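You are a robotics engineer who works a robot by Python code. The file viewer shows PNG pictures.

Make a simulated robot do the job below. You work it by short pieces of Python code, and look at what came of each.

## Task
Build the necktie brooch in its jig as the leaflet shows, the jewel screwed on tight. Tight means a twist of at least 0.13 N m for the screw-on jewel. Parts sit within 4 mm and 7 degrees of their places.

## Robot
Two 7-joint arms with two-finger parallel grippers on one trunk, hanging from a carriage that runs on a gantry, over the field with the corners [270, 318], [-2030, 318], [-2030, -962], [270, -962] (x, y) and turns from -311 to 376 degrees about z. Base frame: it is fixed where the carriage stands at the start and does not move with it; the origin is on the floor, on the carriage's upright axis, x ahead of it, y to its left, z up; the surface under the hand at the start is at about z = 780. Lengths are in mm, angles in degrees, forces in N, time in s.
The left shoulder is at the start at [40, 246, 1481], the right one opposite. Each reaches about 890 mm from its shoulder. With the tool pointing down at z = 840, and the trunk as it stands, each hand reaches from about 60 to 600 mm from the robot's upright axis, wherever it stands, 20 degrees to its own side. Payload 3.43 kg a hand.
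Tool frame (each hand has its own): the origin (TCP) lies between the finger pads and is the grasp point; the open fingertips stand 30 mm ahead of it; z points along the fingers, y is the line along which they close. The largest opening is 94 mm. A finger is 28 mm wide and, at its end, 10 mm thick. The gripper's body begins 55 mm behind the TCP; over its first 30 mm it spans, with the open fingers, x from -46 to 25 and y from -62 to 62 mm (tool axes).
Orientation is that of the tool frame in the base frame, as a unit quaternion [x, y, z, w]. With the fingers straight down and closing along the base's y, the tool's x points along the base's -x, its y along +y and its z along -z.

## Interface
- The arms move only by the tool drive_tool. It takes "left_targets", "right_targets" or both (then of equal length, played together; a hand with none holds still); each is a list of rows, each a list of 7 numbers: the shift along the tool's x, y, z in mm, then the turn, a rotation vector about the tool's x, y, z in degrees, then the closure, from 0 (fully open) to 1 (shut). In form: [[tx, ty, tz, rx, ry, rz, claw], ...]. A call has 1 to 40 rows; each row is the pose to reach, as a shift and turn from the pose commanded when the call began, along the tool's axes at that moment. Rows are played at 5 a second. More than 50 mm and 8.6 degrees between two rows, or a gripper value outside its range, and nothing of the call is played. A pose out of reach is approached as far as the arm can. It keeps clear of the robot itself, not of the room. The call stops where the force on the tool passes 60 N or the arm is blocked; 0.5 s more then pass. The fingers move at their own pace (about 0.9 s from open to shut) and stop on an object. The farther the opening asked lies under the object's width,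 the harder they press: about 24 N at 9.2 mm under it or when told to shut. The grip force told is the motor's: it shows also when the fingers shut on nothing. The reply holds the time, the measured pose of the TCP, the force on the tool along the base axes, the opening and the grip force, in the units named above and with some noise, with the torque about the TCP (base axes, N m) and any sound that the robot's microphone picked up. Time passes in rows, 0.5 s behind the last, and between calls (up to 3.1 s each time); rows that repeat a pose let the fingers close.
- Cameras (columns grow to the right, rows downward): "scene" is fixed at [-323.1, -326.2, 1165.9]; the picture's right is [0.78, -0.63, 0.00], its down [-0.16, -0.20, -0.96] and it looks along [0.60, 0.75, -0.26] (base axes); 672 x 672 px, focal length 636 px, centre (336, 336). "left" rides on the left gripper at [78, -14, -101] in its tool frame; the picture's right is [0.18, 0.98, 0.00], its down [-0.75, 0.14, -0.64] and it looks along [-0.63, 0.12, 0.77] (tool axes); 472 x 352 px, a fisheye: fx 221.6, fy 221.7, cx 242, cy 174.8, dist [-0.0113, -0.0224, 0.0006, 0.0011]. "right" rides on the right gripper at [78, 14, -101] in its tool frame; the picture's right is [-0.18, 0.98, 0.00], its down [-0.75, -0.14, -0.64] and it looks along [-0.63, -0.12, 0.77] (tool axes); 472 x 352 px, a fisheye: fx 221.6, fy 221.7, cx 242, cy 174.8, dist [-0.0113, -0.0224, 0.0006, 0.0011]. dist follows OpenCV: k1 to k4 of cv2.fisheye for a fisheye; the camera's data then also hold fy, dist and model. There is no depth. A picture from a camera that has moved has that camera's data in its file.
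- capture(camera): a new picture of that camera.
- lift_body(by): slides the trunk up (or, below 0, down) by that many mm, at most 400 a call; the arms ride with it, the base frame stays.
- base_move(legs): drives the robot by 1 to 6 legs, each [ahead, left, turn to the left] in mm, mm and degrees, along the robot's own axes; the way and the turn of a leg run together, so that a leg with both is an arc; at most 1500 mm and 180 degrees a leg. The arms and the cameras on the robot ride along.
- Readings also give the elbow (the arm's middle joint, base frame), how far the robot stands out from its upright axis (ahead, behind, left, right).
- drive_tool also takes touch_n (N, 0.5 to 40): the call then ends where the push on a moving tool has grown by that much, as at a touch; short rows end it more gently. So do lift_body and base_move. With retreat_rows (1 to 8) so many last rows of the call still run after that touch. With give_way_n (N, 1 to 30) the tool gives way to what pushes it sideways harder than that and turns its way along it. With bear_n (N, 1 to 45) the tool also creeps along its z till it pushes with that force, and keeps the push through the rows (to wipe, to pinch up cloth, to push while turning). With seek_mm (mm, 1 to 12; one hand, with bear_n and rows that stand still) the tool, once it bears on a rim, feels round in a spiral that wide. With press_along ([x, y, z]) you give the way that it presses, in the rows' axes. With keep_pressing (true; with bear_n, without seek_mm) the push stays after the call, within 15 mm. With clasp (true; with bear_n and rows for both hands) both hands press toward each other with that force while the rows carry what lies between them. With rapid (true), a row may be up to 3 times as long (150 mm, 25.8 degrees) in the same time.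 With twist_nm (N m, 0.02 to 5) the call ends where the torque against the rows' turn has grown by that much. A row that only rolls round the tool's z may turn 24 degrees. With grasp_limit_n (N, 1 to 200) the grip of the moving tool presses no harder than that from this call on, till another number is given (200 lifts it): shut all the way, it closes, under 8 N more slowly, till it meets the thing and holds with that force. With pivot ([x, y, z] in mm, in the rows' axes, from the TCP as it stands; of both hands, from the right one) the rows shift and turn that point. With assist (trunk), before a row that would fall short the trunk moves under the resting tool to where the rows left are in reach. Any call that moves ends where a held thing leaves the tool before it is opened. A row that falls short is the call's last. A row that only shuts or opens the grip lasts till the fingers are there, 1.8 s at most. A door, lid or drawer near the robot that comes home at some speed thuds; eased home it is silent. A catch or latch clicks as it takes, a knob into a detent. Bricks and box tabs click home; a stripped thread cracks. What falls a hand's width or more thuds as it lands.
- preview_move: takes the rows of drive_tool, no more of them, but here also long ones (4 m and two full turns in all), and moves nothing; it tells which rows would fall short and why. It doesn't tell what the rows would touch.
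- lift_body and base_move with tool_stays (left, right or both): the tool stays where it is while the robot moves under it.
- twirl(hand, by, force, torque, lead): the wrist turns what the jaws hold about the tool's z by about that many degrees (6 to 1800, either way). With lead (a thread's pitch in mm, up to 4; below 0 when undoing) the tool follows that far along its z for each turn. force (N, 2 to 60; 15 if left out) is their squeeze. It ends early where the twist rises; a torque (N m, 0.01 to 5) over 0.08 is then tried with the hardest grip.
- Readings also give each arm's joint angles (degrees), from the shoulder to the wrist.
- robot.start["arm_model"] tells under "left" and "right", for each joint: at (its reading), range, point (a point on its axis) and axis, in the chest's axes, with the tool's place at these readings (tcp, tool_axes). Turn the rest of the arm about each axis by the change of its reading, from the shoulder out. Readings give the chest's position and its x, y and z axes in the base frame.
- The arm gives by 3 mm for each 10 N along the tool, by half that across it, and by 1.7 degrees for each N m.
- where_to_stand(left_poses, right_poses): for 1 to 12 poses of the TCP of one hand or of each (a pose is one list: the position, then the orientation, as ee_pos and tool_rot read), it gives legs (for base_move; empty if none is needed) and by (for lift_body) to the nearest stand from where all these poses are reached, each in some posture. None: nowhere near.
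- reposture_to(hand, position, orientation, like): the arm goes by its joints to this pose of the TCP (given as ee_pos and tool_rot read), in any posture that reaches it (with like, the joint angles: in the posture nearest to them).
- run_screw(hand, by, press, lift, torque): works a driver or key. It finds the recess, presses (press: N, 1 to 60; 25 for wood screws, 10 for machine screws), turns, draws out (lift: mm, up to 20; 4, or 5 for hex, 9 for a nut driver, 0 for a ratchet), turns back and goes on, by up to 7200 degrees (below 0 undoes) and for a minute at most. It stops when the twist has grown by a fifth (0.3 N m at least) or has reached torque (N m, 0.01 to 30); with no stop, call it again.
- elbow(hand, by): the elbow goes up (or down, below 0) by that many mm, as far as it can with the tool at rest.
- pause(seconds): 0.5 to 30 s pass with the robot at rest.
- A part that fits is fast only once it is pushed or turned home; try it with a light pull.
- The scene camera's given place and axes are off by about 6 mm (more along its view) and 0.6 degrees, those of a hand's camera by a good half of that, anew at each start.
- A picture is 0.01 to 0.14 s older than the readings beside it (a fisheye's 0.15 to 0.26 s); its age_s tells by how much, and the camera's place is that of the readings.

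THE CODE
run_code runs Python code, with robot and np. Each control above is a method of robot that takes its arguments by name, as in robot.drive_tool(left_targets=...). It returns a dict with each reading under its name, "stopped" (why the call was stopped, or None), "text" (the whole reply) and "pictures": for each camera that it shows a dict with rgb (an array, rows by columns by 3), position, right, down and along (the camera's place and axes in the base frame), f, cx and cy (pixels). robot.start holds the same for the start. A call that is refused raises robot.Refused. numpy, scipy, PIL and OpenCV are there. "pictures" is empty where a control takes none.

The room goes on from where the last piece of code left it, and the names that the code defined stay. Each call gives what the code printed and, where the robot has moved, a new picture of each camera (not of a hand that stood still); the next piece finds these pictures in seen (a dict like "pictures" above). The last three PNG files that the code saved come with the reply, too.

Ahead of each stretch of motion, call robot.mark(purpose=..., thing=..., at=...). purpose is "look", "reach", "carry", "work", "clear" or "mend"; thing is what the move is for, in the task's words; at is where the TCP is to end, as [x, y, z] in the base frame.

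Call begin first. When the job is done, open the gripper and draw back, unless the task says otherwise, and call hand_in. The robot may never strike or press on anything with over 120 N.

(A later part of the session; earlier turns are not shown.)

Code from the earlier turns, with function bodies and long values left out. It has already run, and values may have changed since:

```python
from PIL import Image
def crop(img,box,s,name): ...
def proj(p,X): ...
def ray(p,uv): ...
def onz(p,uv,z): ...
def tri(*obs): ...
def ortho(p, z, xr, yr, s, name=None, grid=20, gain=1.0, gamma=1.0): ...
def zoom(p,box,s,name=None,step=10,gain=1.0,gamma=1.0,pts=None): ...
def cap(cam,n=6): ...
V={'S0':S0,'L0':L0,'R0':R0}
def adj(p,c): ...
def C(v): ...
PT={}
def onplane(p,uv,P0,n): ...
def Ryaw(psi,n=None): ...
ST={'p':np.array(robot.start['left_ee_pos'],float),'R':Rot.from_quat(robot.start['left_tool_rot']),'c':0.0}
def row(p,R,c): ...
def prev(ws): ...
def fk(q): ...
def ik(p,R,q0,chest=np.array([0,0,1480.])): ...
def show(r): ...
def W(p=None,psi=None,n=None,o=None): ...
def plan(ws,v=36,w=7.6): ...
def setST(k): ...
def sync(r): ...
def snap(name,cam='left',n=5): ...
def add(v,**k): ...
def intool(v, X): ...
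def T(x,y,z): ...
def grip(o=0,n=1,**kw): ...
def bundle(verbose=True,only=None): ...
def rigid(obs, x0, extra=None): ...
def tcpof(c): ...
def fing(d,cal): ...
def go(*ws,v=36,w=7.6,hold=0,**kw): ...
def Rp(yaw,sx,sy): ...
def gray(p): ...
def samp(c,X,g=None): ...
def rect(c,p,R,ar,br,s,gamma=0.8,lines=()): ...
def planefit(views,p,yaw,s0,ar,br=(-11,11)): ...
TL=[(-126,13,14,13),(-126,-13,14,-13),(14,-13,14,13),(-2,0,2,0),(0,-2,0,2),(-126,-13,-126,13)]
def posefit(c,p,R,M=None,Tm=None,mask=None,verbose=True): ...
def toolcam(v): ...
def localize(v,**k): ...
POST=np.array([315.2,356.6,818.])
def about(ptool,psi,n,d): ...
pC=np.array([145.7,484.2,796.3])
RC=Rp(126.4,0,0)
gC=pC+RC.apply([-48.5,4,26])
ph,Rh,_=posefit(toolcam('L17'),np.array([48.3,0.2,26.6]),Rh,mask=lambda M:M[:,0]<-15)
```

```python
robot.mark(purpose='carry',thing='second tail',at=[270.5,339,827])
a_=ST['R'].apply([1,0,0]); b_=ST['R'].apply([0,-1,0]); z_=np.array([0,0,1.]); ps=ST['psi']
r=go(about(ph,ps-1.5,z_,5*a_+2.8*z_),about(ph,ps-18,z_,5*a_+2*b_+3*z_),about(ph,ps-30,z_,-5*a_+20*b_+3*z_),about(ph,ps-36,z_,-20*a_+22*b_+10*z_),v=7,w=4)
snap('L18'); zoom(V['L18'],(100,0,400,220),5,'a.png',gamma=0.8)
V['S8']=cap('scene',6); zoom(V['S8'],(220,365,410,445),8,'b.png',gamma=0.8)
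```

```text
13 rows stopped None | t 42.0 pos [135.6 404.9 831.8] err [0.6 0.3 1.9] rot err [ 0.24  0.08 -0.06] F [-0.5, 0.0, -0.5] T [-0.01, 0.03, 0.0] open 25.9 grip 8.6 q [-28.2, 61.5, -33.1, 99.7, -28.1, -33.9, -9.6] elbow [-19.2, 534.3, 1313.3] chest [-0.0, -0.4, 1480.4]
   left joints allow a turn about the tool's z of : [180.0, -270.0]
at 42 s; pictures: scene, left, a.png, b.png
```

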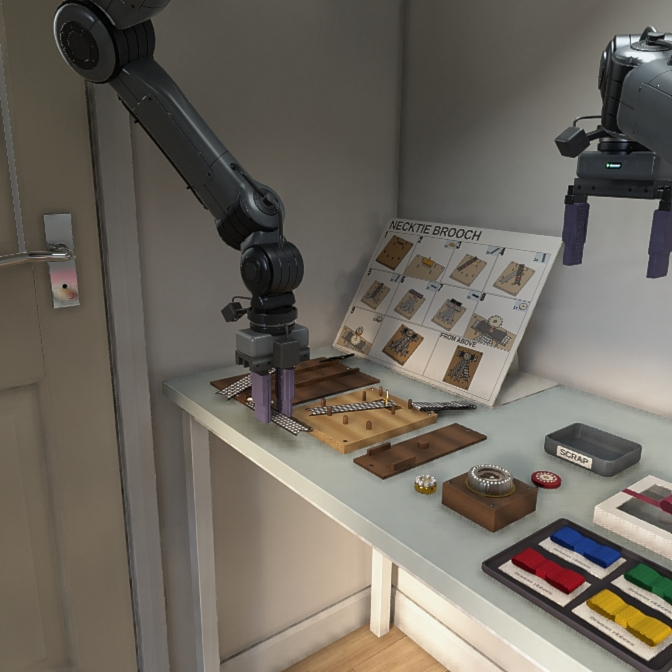

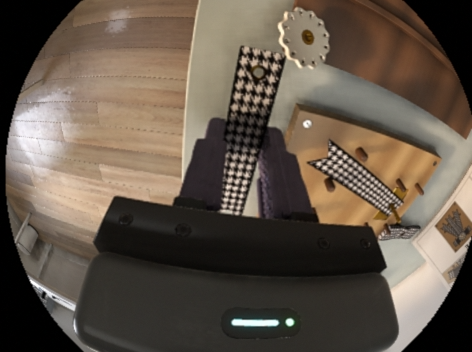

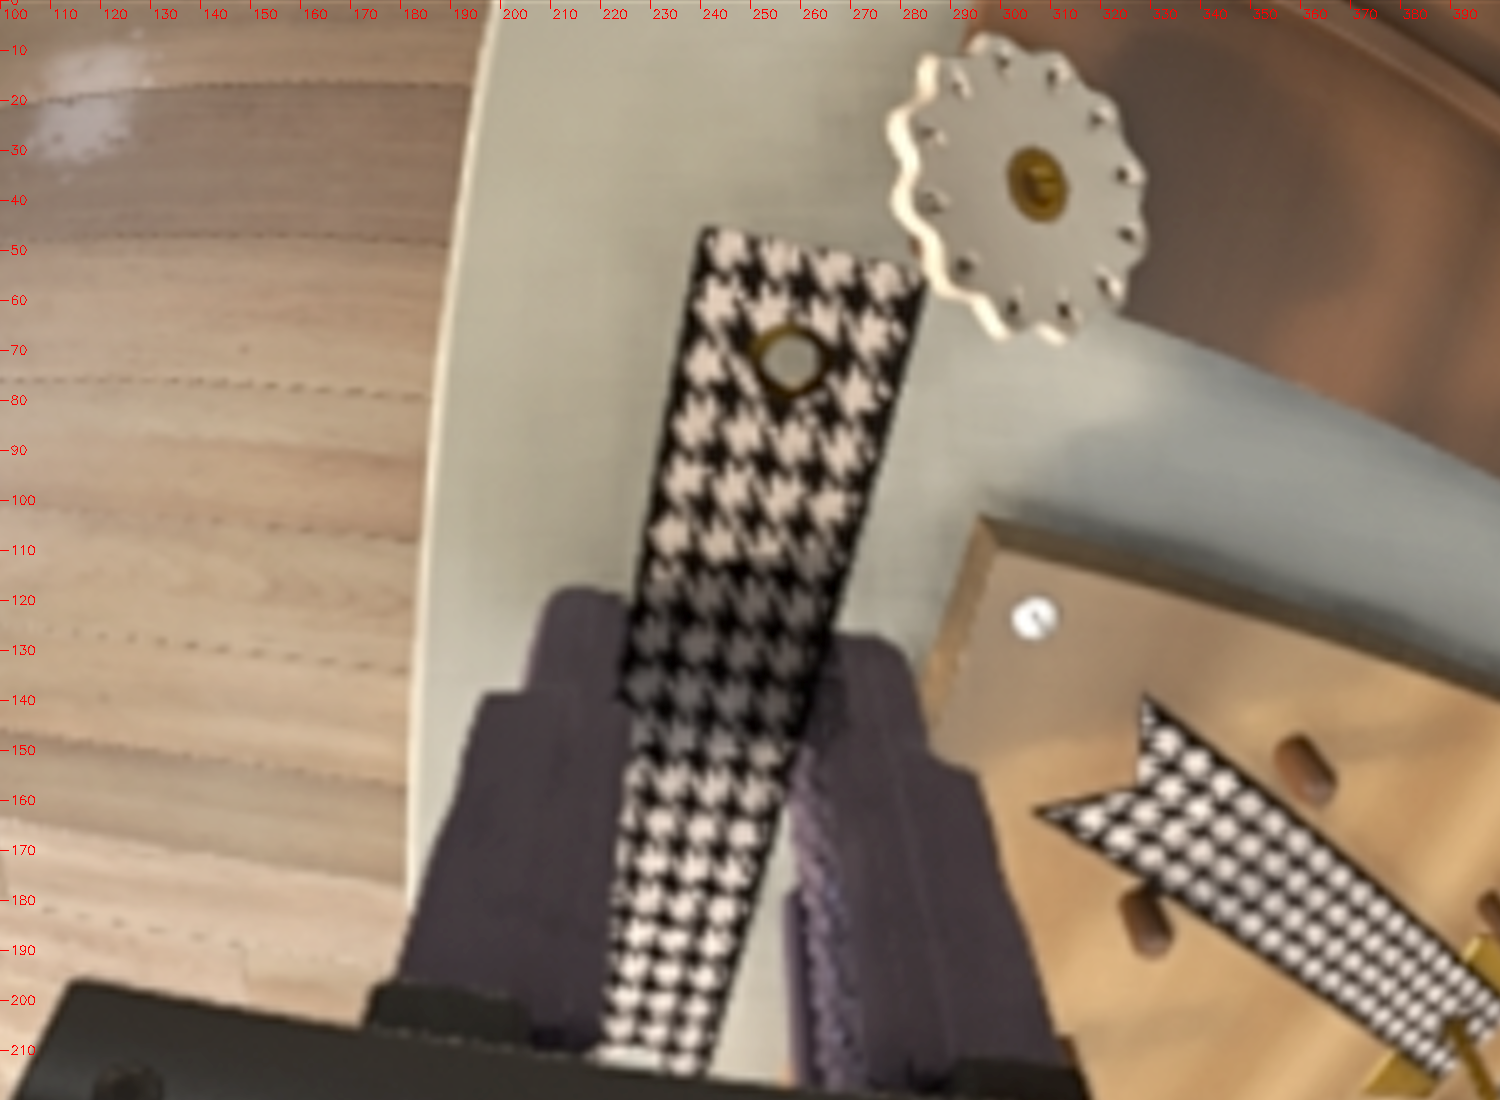

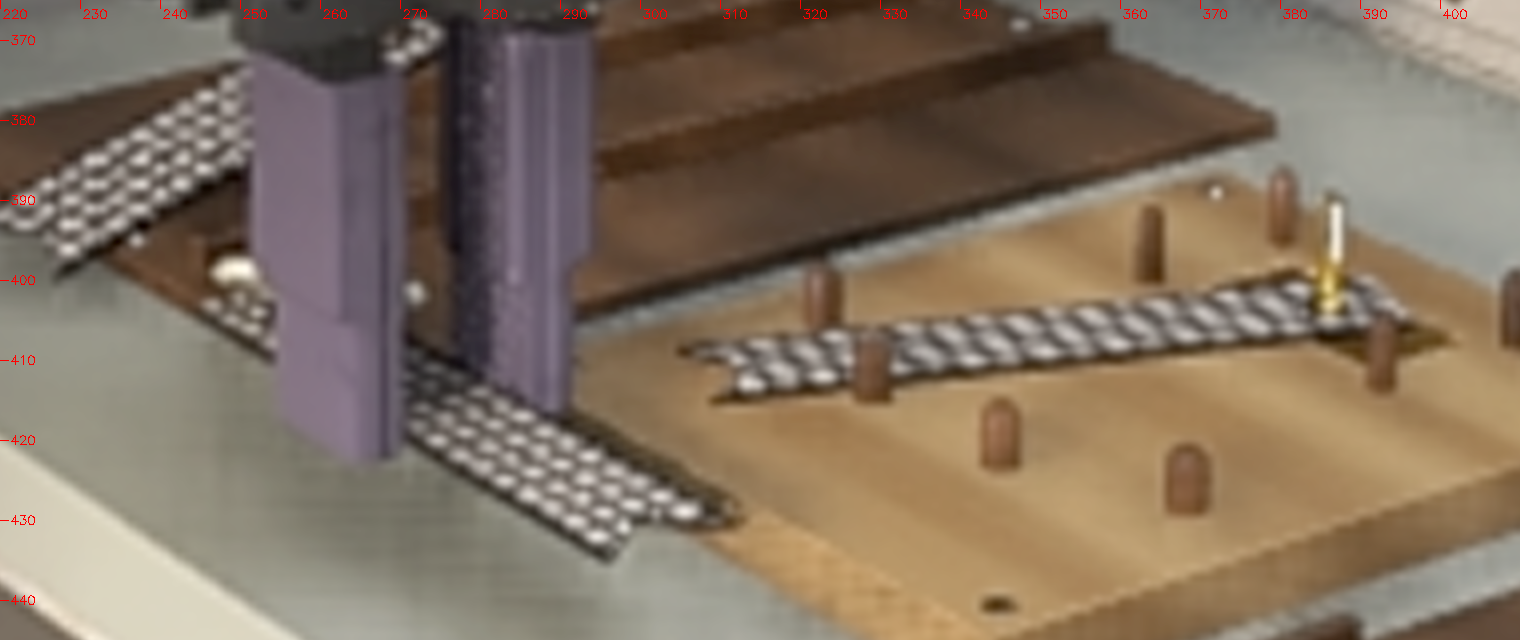

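```python
ST['p']=ST['p']+[0,0,1.2]
hm=lambda M:(M[:,0]>-30)|((M[:,0]<-68)&(M[:,1]<7))
ph,Rh,_=posefit(toolcam('L18'),ph,Rh,mask=hm); print(ph,Rh.apply([1,0,0]),Rh.apply([0,0,1]))
psi=-158.3+np.degrees(Rh.apply([1,0,0])[1])
g=POST+[0,0,6]-Ryaw(psi).apply(ph)+[-0.7,0.5,0]
r=go(W(ST['p']+[0,-12,-1]),W([175,372,854],-112),W([240,345,857],-145),W(g,psi),v=22,hold=2)
snap('L19'); zoom(V['L19'],(130,0,400,220),5.5,'a.png',gamma=0.8,pts=[proj(C('L19'),PT[n]) for n in PT if n[:3] in('jig','peg','pos')])
ph,Rh,_=posefit(toolcam('L19'),ph,Rh,mask=hm); print(ph,Rh.apply([1,0,0]),Rh.apply([0,0,1]))
Image.fromarray(rect(toolcam('L19'),ph,Rh,(-30,25),(-20,20),20,lines=TL,gamma=0.7)).save('c.png')
V['S9']=cap('scene',6); zoom(V['S9'],(220,365,410,445),8,'b.png',gamma=0.8)
```

```text
posefit d [ 0.3   0.04  0.58  0.15 -0.16 -0.05] ncc 0.91
[48.37670233  0.22234349 25.86068622] [0.99983124 0.01084846 0.0148256 ] [ 0.0148582  -0.0029308  -0.99988532]
13 rows stopped None | t 44.7 pos [269.5 338.8 849.7] err [-0.2 -0.1 -0.2] rot err [ 0.2   0.16 -0.17] F [0.4, 0.6, -0.2] T [0.0, -0.02, -0.02] open 25.9 grip 9.0 q [2.7, 53.1, -46.3, 94.5, -50.0, -40.0, -61.3] elbow [71.2, 503.4, 1260.7] chest [-0.1, -0.4, 1480.4]
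   left_mean force : [0.02, -0.1, -0.22]
   right_mean force : [-0.27, 0.27, -0.12]
   left joints allow a turn about the tool's z of : [120.0, -350.0]
posefit d [ 0.    0.02  0.22 -0.08 -0.21  0.02] ncc 0.934
[48.38412102  0.19857426 25.64457632] [0.99988321 0.0104773  0.01112648] [ 0.01117355 -0.00444431 -0.9999277 ]
at 45 s; pictures: scene, left, a.png, c.png, b.png
```

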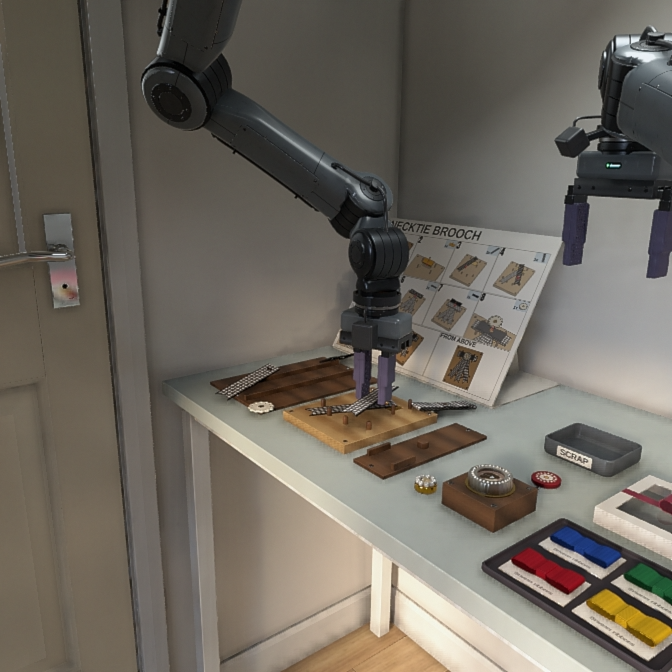

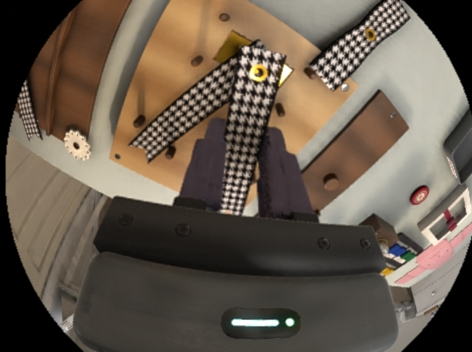

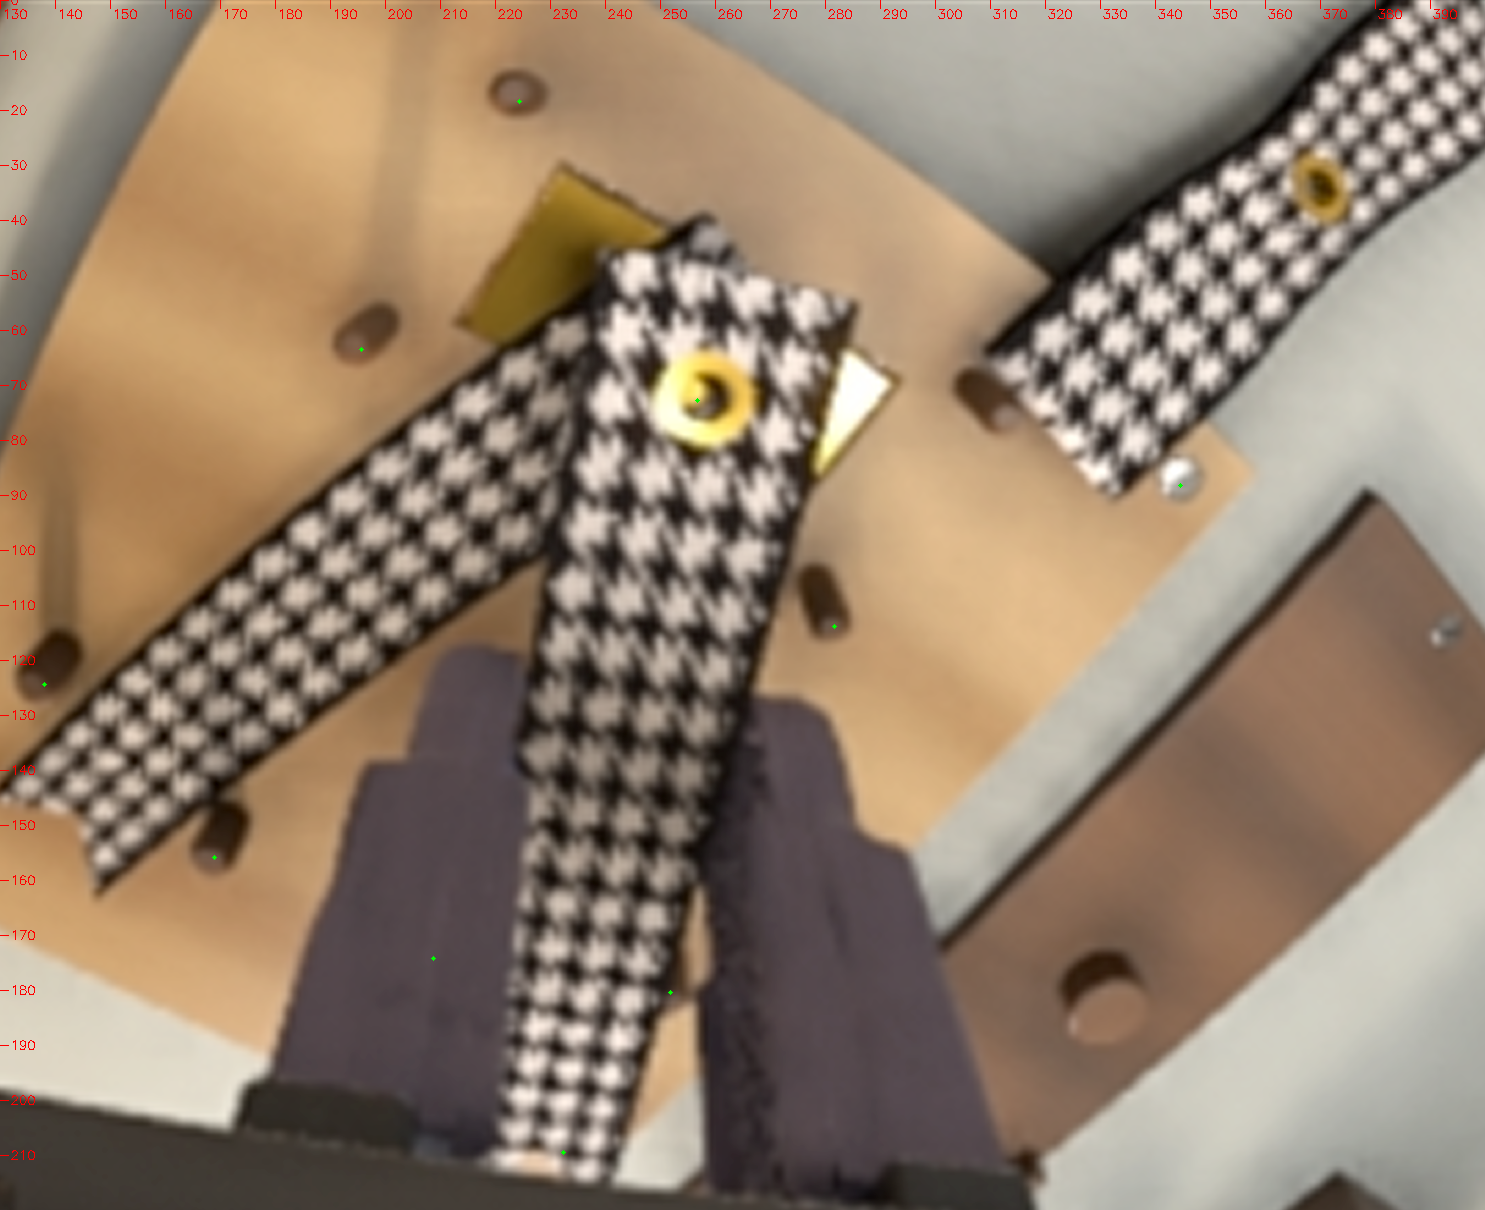

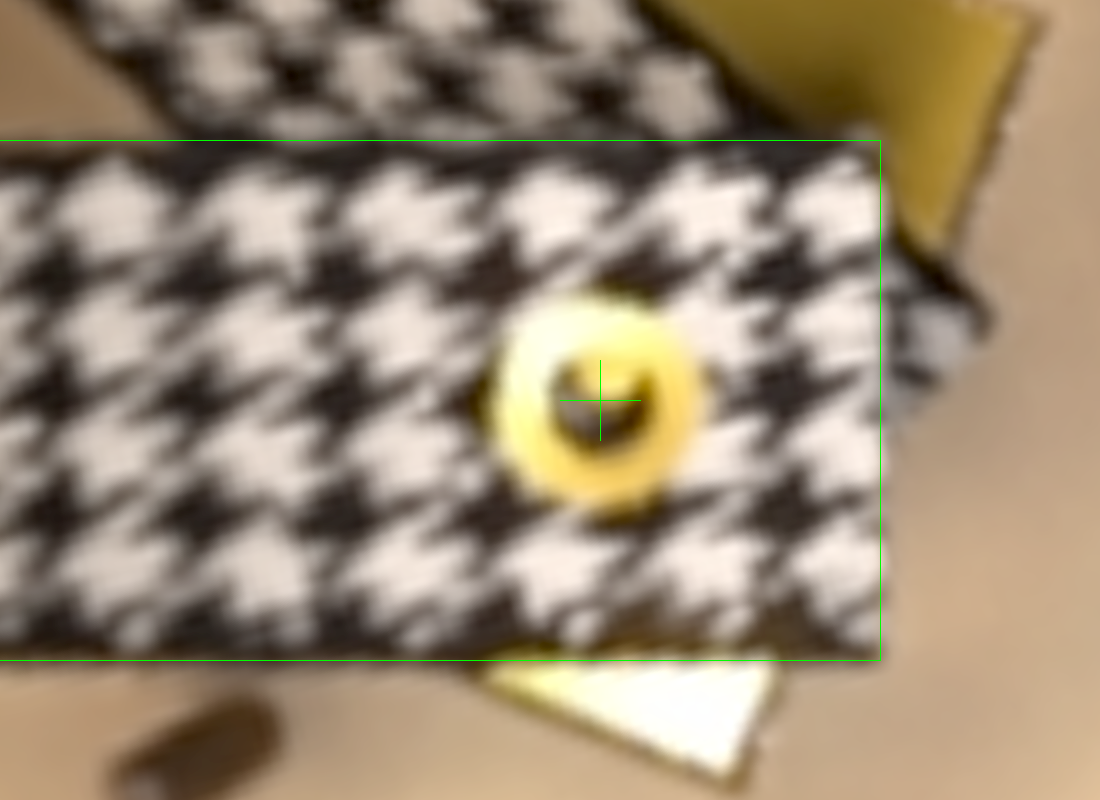

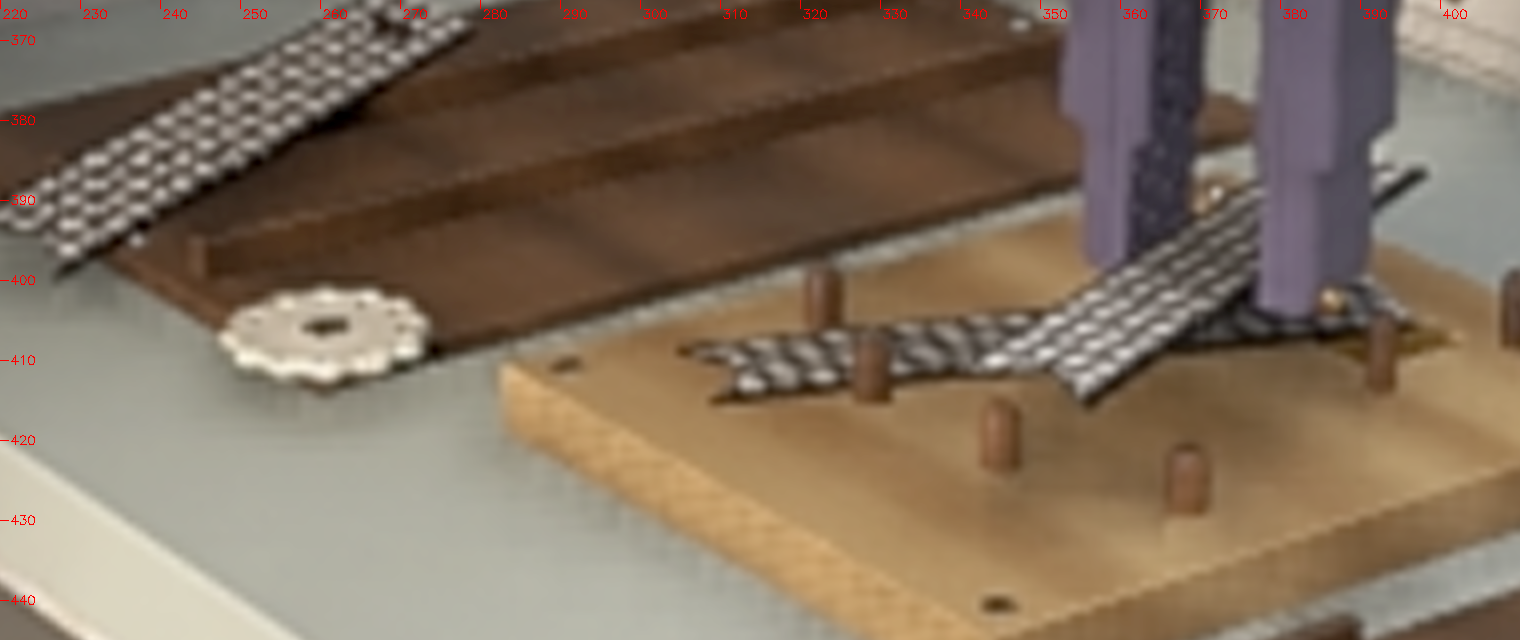

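```python
add('L19',pegH_top=(223.9,16.8),pegF_top=(194.6,62.2),pegE_top=(281.2,113.4),jig_scr_fr=(344.6,87),cb_hole=(369.9,33.9),sb_scr_f=(393.2,114.8),pegC_top=(168.5,155.5),pegD_top=(137,123.7),pegG_top=(312.5,75.3))
add('L7',pegG_top=(192,159.5)); add('S0',pegG_top=(409.6,399.8)); add('L8',pegG_top=(189.7,166.5))
bundle(only=['L19'])
pt_,Rt_=localize('L19')
e=pt_+Rt_.apply(ph); print('eyelet',e,'post',PT['post'])
Rw=Rt_*Rh
for n in ['pegA_top','pegB_top','pegE_top']: print(n,Rw.inv().apply(PT[n]-e).round(1))
print([onz(C('L19'),uv,794).round(1) for uv in [(232,29.5),(213,59),(292.8,69.5)]])
```

```text
scene [ 2.79 -0.03 -2.32 -0.46 -0.67 -0.72] +- [2.26 1.95 2.62 0.1  0.12 0.11]
left [-0.02  1.04  0.75 -0.17 -0.13 -0.01] +- [0.35 0.46 0.47 0.12 0.11 0.1 ]
L19 [ 0.41  0.17  0.79  0.   -0.05  0.09]
jig_scr_fr [342.8 291.6 794.1] [0.5 0.5 0.7] {}
sb_scr_f [359.1 227.6 785.9] [0.6 0.7 0.8] {'L0': [0.1, 0.8], 'R0': [0.6, 0.5]}
pegE_top [298.5 323.5 807.8] [0.4 0.4 0.7] {}
cb_hole [390.5 304.5 794.6] [0.6 0.5 0.8] {}
pegC_top [218.1 377.1 804.2] [0.5 0.5 0.7] {}
pegD_top [232.5 411.8 803.7] [0.5 0.4 0.7] {'S0': [0.0, -0.7]}
pegF_top [298.4 391.6 807.7] [0.4 0.4 0.7] {}
pegH_top [333.4 391.5 807.3] [0.4 0.4 0.7] {}
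pegG_top [333.3 323.3 807.7] [0.5 0.5 0.8] {}
L19 vc [ 0.43  0.19  0.81  0.01 -0.06  0.09] res [ 0.1  0.  -0.4  0.1  0.1 -0.3  0.1  0.  -0.1 -0.1  0.1  0.1  0.1  0.
 -0.3 -0.   0.1  0.2] tcp [271.6 338.3 848.6] -reading [ 2.1 -0.5 -1.1] -cmd [ 1.9 -0.6 -1.2] rot-cmd [0.14 0.2  0.08]
eyelet [316.27860569 356.62306637 822.8705911 ] post [315.12375942 356.69276695 817.36433229]
pegA_top [-97.2 -18.2 -20.9]
pegB_top [-97.1  20.1 -20.5]
pegE_top [-28.6 -24.2 -15.5]
[array([327.9, 382.9, 794. ]), array([303. , 382.7, 794. ]), array([327.4, 332.3, 794. ])]
at 45 s; pictures: none, as the robot has not moved
```

```python
p=ST['p']+[-0.9,0.4,0]
r=go(W(p+[0,0,-1.5]),W(p+[0,0,-21.2]),v=2.4,touch_n=2.2)
snap('L20'); zoom(V['L20'],(130,0,400,220),5.5,'a.png',gamma=0.8)
ph,Rh,_=posefit(toolcam('L20'),ph,Rh,mask=hm); print(ph,Rh.apply([1,0,0]),Rh.apply([0,0,1]))
V['S10']=cap('scene',6); zoom(V['S10'],(290,365,440,445),10,'b.png',gamma=0.8)
```

```text
10 rows stopped None | t 47.0 pos [269.8 339.3 829.1] err [ 1.  -0.   0.4] rot err [ 0.2   0.16 -0.06] F [0.5, 0.1, 0.5] T [-0.03, 0.0, 0.02] open 25.9 grip 8.8 q [2.9, 51.2, -47.7, 90.3, -46.4, -39.2, -64.9] elbow [71.8, 497.1, 1251.4] chest [-0.0, -0.4, 1480.4]
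   left joints allow a turn about the tool's z of : [120.0, -310.0]
posefit d [-0.24 -0.06 -0.05 -0.05 -0.02 -0.02] ncc 0.94
[48.13873446  0.25933408 25.68716481] [0.99988474 0.0107459  0.01072573] [ 0.0107828  -0.00526717 -0.99992799]
at 47 s; pictures: scene, left, a.png, b.png
```

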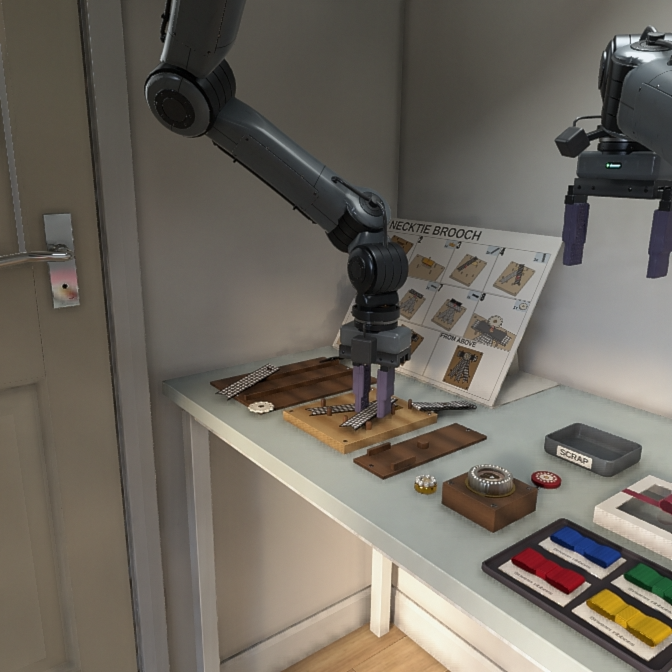

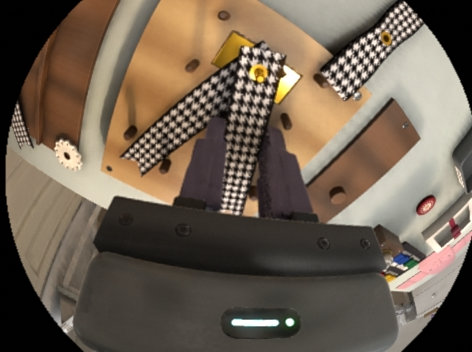

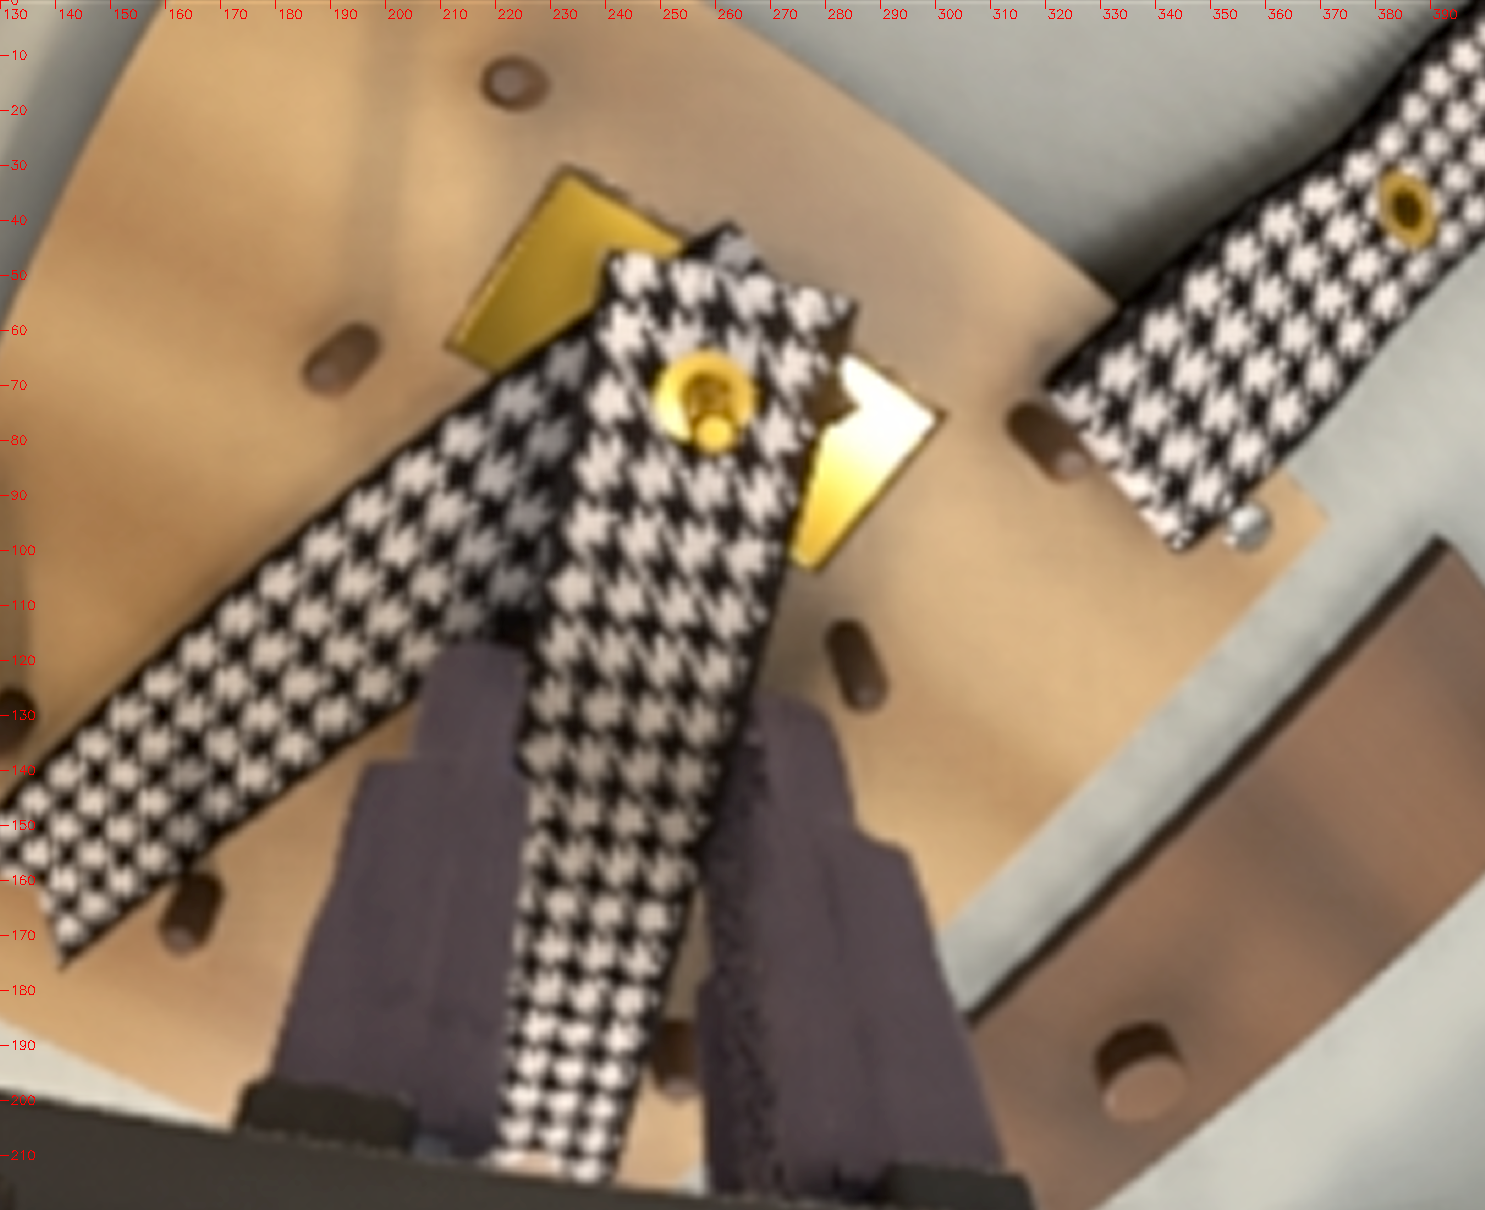

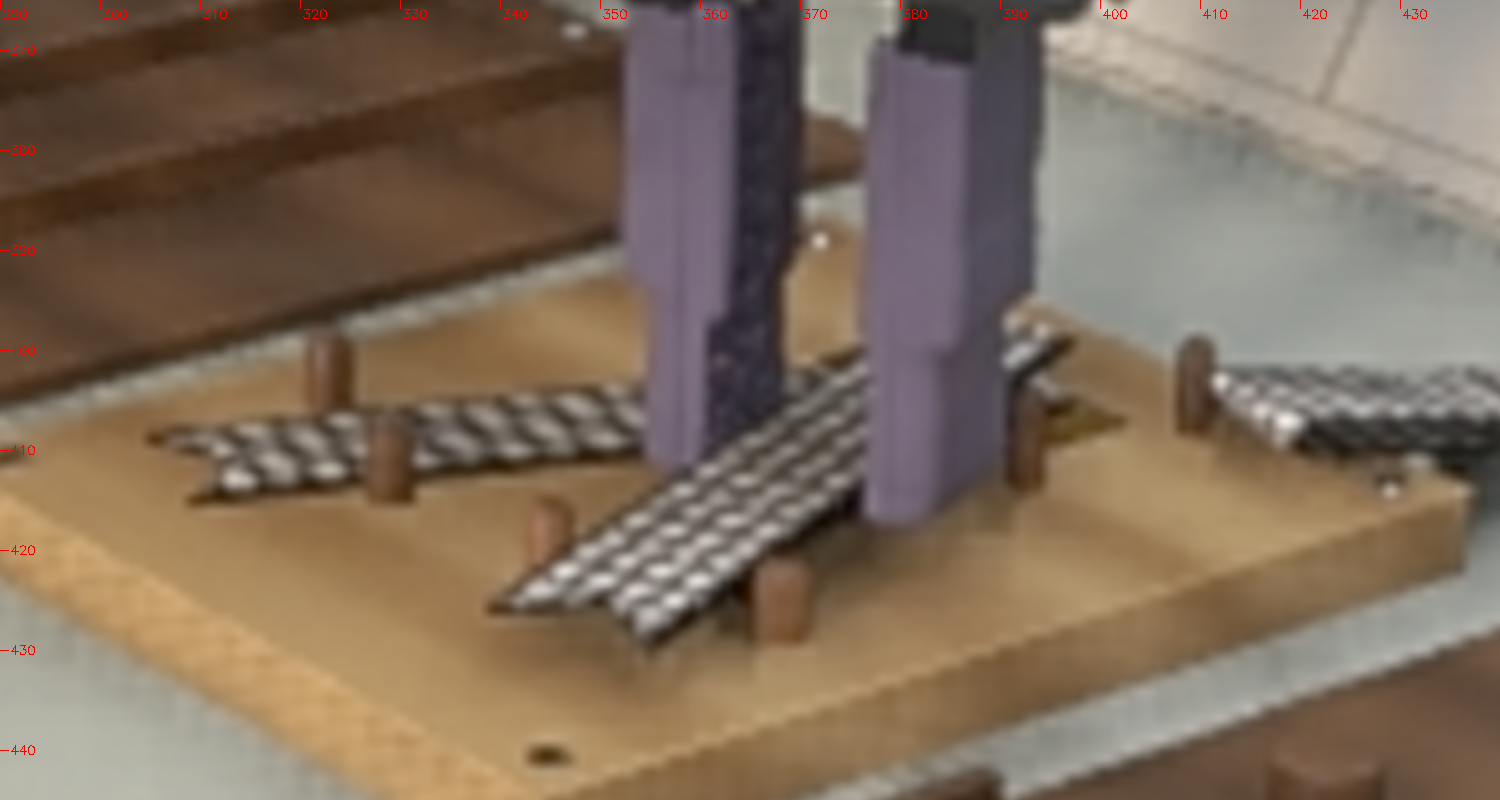

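```python
add('L20',pegH_top=(222.7,15.1),pegF_top=(189.4,67.8),pegE_top=(287.6,126),pegG_top=(324.7,83.4),jig_scr_fr=(357,95.6),cb_hole=(385.9,37.9),post=(259.7,78.4),pegC_top=(162.7,170))
localize('L20'); print('post',onz(C('L20'),(259.7,78.4),818))
for v in ['L10','L11']:
    pB,RB,_=posefit(C(v),PT['tB_hole'],Rp(20.2,0.0,-0.29),mask=lambda M:M[:,0]>-50); print(pB,RB.apply([1,0,0]),RB.apply([0,0,1]))
def psi_of(R,ref):
    # tool yaw whose +x lies along the part's +x
    n=R.apply([0,0,1]); x=R.apply([1,0,0]); v=Ryaw(ref,n).inv().apply(x); return ref-np.degrees(np.arctan2(v[1],v[0]))
nB=RB.apply([0,0,1]); psB=psi_of(RB,-160); gB=pB+RB.apply([-33,0,26]); print(psB,gB)
robot.mark(purpose='clear',thing='second tail',at=[269,339,856])
r=grip(34)
robot.mark(purpose='reach',thing='third tail',at=gB.tolist())
r=go(W(ST['p']+[0,1,26]),W([240,470,865],-159,[0,-0.15,1]),W(gB+nB*19,psB,nB,o=34),v=32,hold=2)
snap('L21')
ph,Rh,_=posefit(toolcam('L21'),intool('L21',pB),tcpof('L21')[1].inv()*RB); print(ph,Rh.apply([1,0,0]),Rh.apply([0,0,1]))
Image.fromarray(rect(toolcam('L21'),ph,Rh,(-135,35),(-40,40),8,lines=TL,gamma=0.7)).save('a.png')
V['S11']=cap('scene',6); zoom(V['S11'],(290,365,440,445),10,'b.png',gamma=0.8)
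```

```text
L20 vc [-0.11  0.58 -0.68 -0.01 -0.08 -0.07] res [ 0.3  0.3  0.2 -0.3 -0.1 -0.3 -0.1  0.  -0.1 -0.1 -0.2 -0.2  0.7  0.4
 -0.7  0.2] tcp [270.4 338.7 828.3] -reading [ 0.6 -0.6 -0.8] -cmd [ 1.6 -0.6 -0.3] rot-cmd [0.3  0.13 0.15]
post [315.2178684  357.22330376 818.        ]
posefit d [ 1.17  0.   -1.9   0.11 -0.41 -0.02] ncc 0.965
[249.27294126 595.51095819 801.64413711] [0.9385705  0.3293546  0.10300956] [-0.00607097 -0.28269744  0.95918992]
posefit d [ 1.18  0.29 -1.64 -0.24 -0.32 -0.06] ncc 0.963
[249.17923237 595.69905305 801.97088192] [0.93882545 0.32916544 0.1012763 ] [-0.00668317 -0.27660327  0.96096096]
-159.9127347463045 [218.02423002 577.64490854 823.61374898]
stopped None | t 48.4 pos [269.6 339.3 829. ] err [ 0.8 -0.   0.3] rot err [ 0.2   0.16 -0.06] F [0.4, -0.2, 0.0] T [0.04, -0.01, -0.01] open 33.8 grip 0.0 q [2.9, 51.1, -47.7, 90.3, -46.4, -39.2, -64.9] elbow [71.8, 497.1, 1251.4] chest [-0.0, -0.4, 1480.4]
   left_mean force : [0.01, 0.13, 0.07]
   right_mean force : [0.02, -0.28, 0.09]
   left joints allow a turn about the tool's z of : [120.0, -310.0]
12 rows stopped None | t 50.9 pos [217.6 574.5 842.8] err [-0.3  2.1  0.9] rot err [0.08 0.2  0.06] F [-0.5, 0.1, -0.1] T [-0.03, 0.01, 0.0] open 33.8 grip 0.0 q [-4.6, 68.8, -49.2, 82.6, -32.2, -31.0, -77.0] elbow [50.7, 551.6, 1335.2] chest [-0.0, -0.4, 1480.4]
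   left_mean force : [0.09, 0.42, -0.53]
   right_mean force : [-0.25, -0.27, -0.05]
   left joints allow a turn about the tool's z of : [100.0, -360.0]
posefit d [-0.35 -0.23  0.29 -0.59  0.47 -0.08] ncc 0.929
[31.65598222  1.11872889 45.45665579] [0.99997789 0.00387713 0.00540194] [ 0.00544509 -0.01120777 -0.99992237]
at 51 s; pictures: scene, left, a.png, b.png
```

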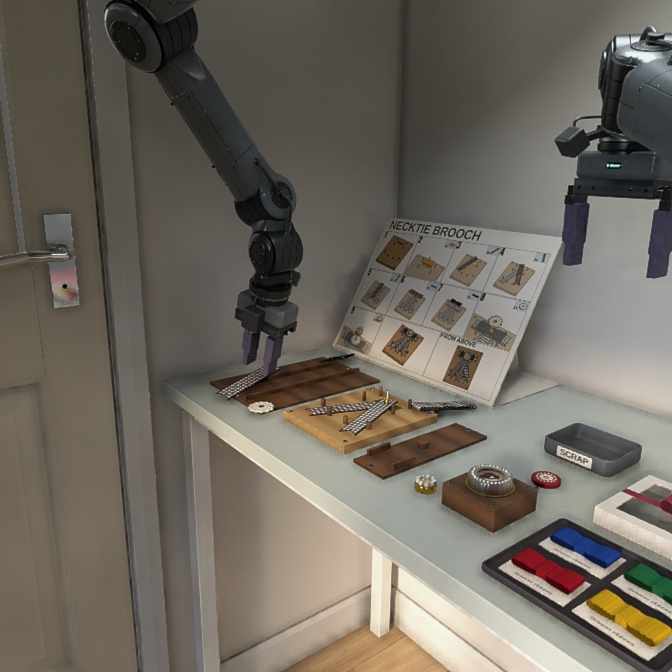

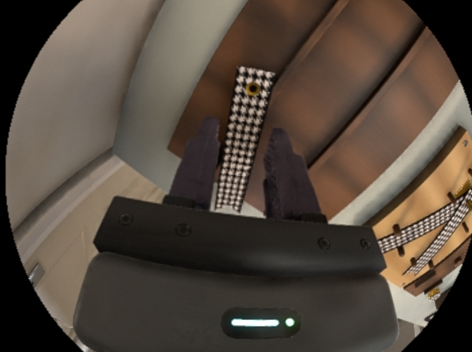

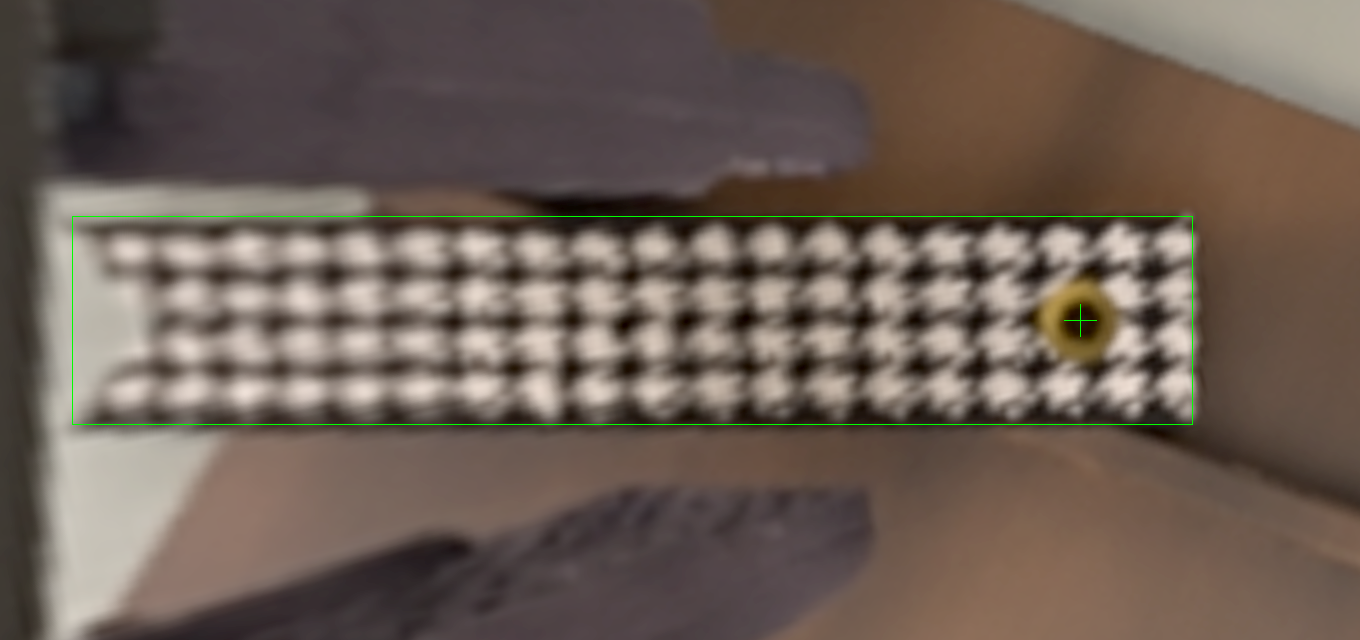

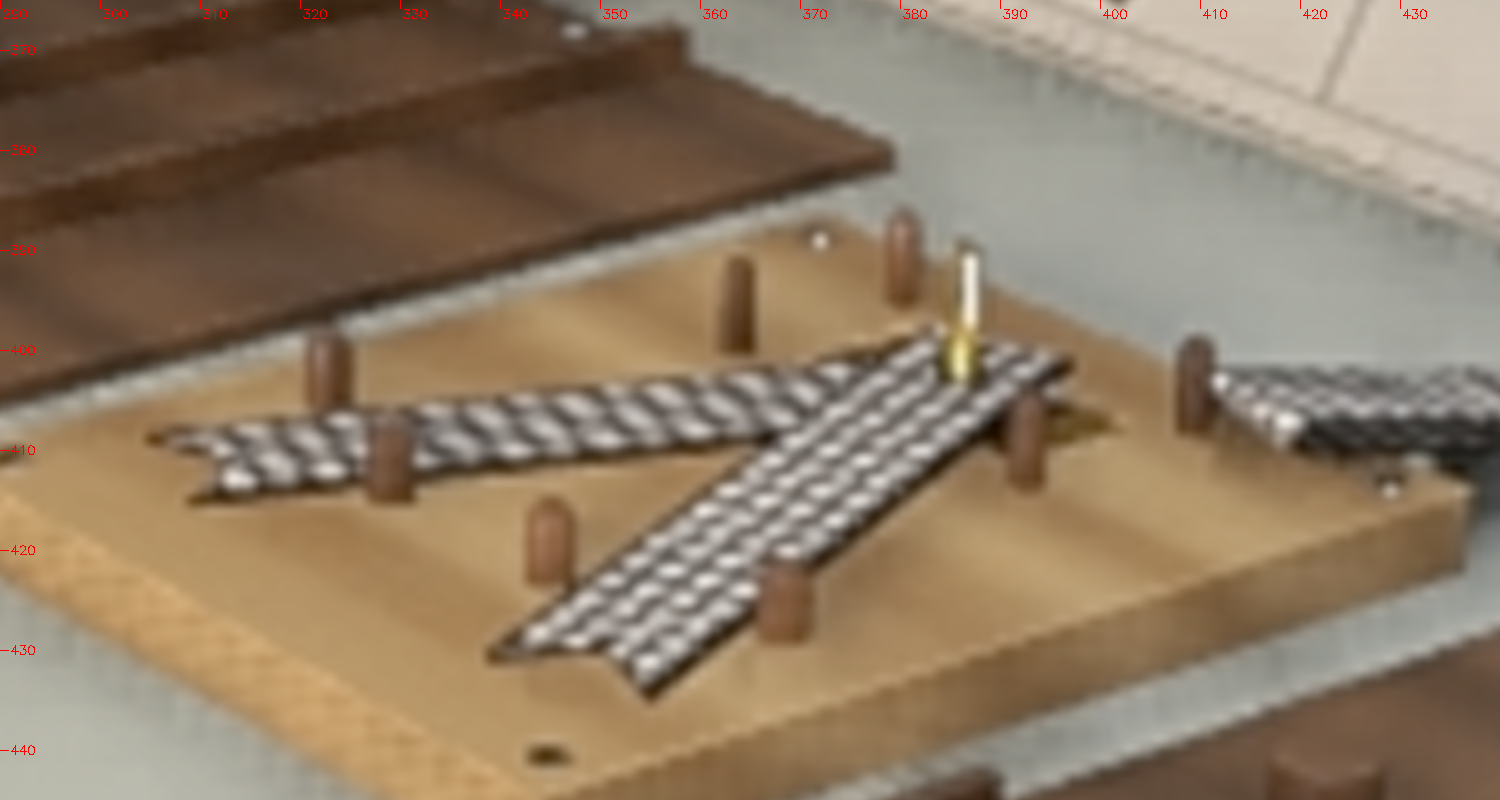

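```python
r=go(W(T(-0.5,0,19.5)),v=6,touch_n=3)
if not r['stopped']:
    r=grip(0,grasp_limit_n=10)
snap('L22')
hm=lambda M:(M[:,0]>-15)|((M[:,0]<-52)&(M[:,1]<7))
ph,Rh,_=posefit(toolcam('L22'),np.array([32.5,0.2,26.3]),Rh,mask=hm); print(ph,Rh.apply([1,0,0]),Rh.apply([0,0,1]))
Image.fromarray(rect(toolcam('L22'),ph,Rh,(-135,35),(-40,40),8,lines=TL,gamma=0.7)).save('a.png')
```

```text
5 rows stopped None | t 52.4 pos [217.4 578.3 823.3] err [-0.2  0.7  0.2] rot err [0.08 0.2  0.06] F [-0.3, 0.4, -0.4] T [0.0, 0.02, 0.0] open 33.8 grip 0.0 q [-3.5, 65.7, -50.0, 77.7, -30.6, -29.9, -80.1] elbow [49.3, 542.1, 1318.4] chest [-0.0, -0.4, 1480.4]
   left joints allow a turn about the tool's z of : [100.0, -360.0]
stopped None | t 53.6 pos [217.7 578.2 823.6] err [0.1 0.6 0.5] rot err [0.08 0.2  0.06] F [0.3, -0.4, 0.4] T [0.02, 0.04, 0.0] open 26.0 grip 8.8 q [-3.5, 65.7, -50.0, 77.7, -30.7, -29.9, -80.0] elbow [49.3, 542.1, 1318.4] chest [-0.0, -0.4, 1480.4]
   left_mean force : [-0.14, -0.03, 0.2]
   right_mean force : [0.03, 0.11, 0.13]
   left joints allow a turn about the tool's z of : [100.0, -360.0]
posefit d [-0.71  0.08 -0.44 -0.54  0.32 -0.28] ncc 0.938
[31.78547919  0.12032717 26.73816044] [0.99990127 0.00882632 0.01093327] [ 0.01111246 -0.02051428 -0.9997278 ]
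at 54 s; pictures: scene, left, a.png
```

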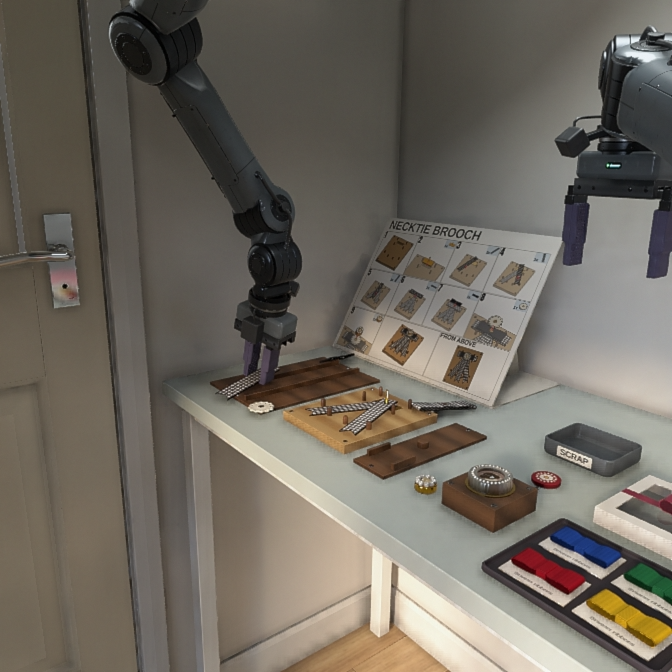

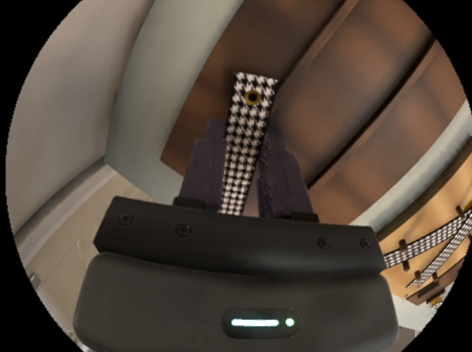

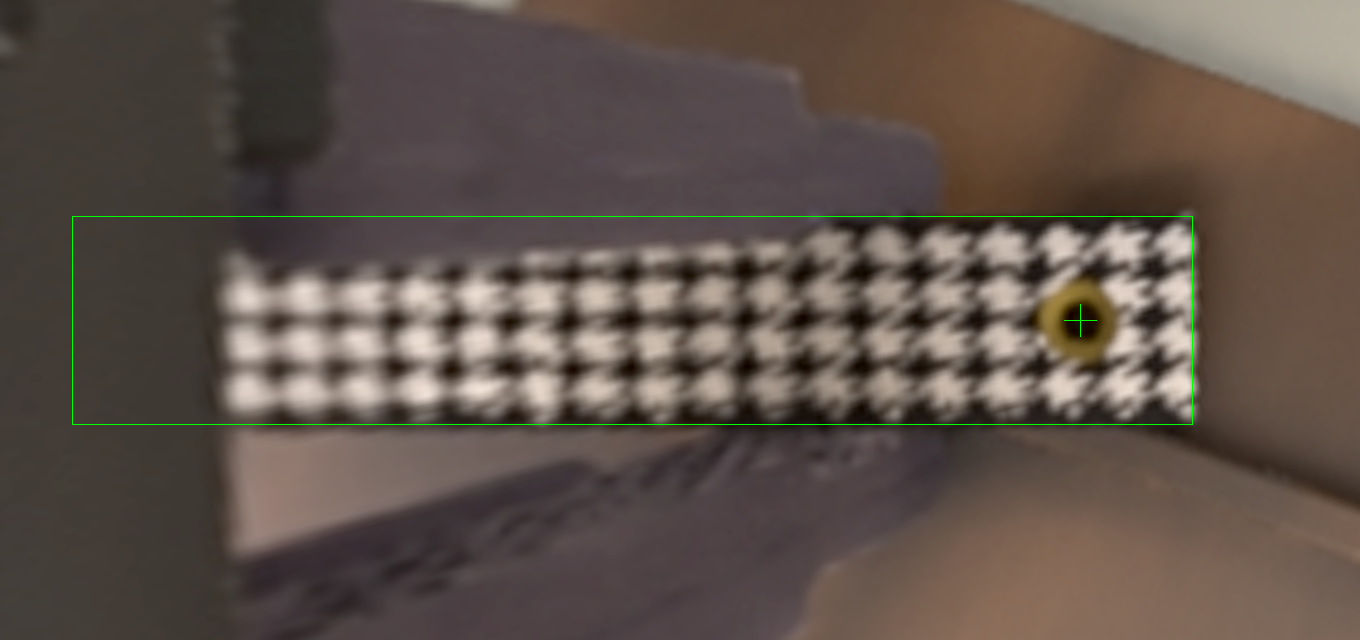

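```python
POST=np.array([315.3,357.1,818.])
psi=-180.2; g=POST+[0,0,6.5]-Ryaw(psi).apply(ph)+[-1.5,0.6,0]
robot.mark(purpose='carry',thing='third tail',at=[g[0],g[1],830.])
r=go(W(ST['p']+[0,-6,26]),W([262,430,860],-174,[0,-0.04,1]),W(g,psi,[0,0,1]),v=28,hold=2)
snap('L23'); zoom(V['L23'],(130,0,400,220),5.5,'a.png',gamma=0.8,pts=[proj(C('L23'),PT[n]) for n in PT if n[:3] in('jig','peg','pos')])
ph,Rh,_=posefit(toolcam('L23'),ph,Rh,mask=hm); print(ph,Rh.apply([1,0,0]),Rh.apply([0,0,1]))
Image.fromarray(rect(toolcam('L23'),ph,Rh,(-30,25),(-20,20),20,lines=TL,gamma=0.7)).save('c.png')
```

```text
12 rows stopped None | t 56.2 pos [281.4 358.4 849.3] err [-0.6  0.5 -1.9] rot err [0.11 0.23 0.2 ] F [-0.2, -0.8, 0.4] T [-0.02, -0.02, 0.01] open 25.8 grip 8.7 q [6.1, 55.2, -49.5, 92.1, -49.2, -36.1, -83.8] elbow [80.3, 512.4, 1271.7] chest [-0.0, -0.3, 1480.5]
   left_mean force : [0.25, -0.02, 0.14]
   right_mean force : [-0.07, -0.05, 0.01]
   left joints allow a turn about the tool's z of : [100.0, -360.0]
posefit d [ 0.07  0.04  0.2   0.2  -0.09  0.02] ncc 0.93
[31.86260764  0.0814714  26.53638362] [0.99992017 0.0084887  0.00935953] [ 0.00950301 -0.01702293 -0.99980994]
at 56 s; pictures: scene, left, a.png, c.png
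```

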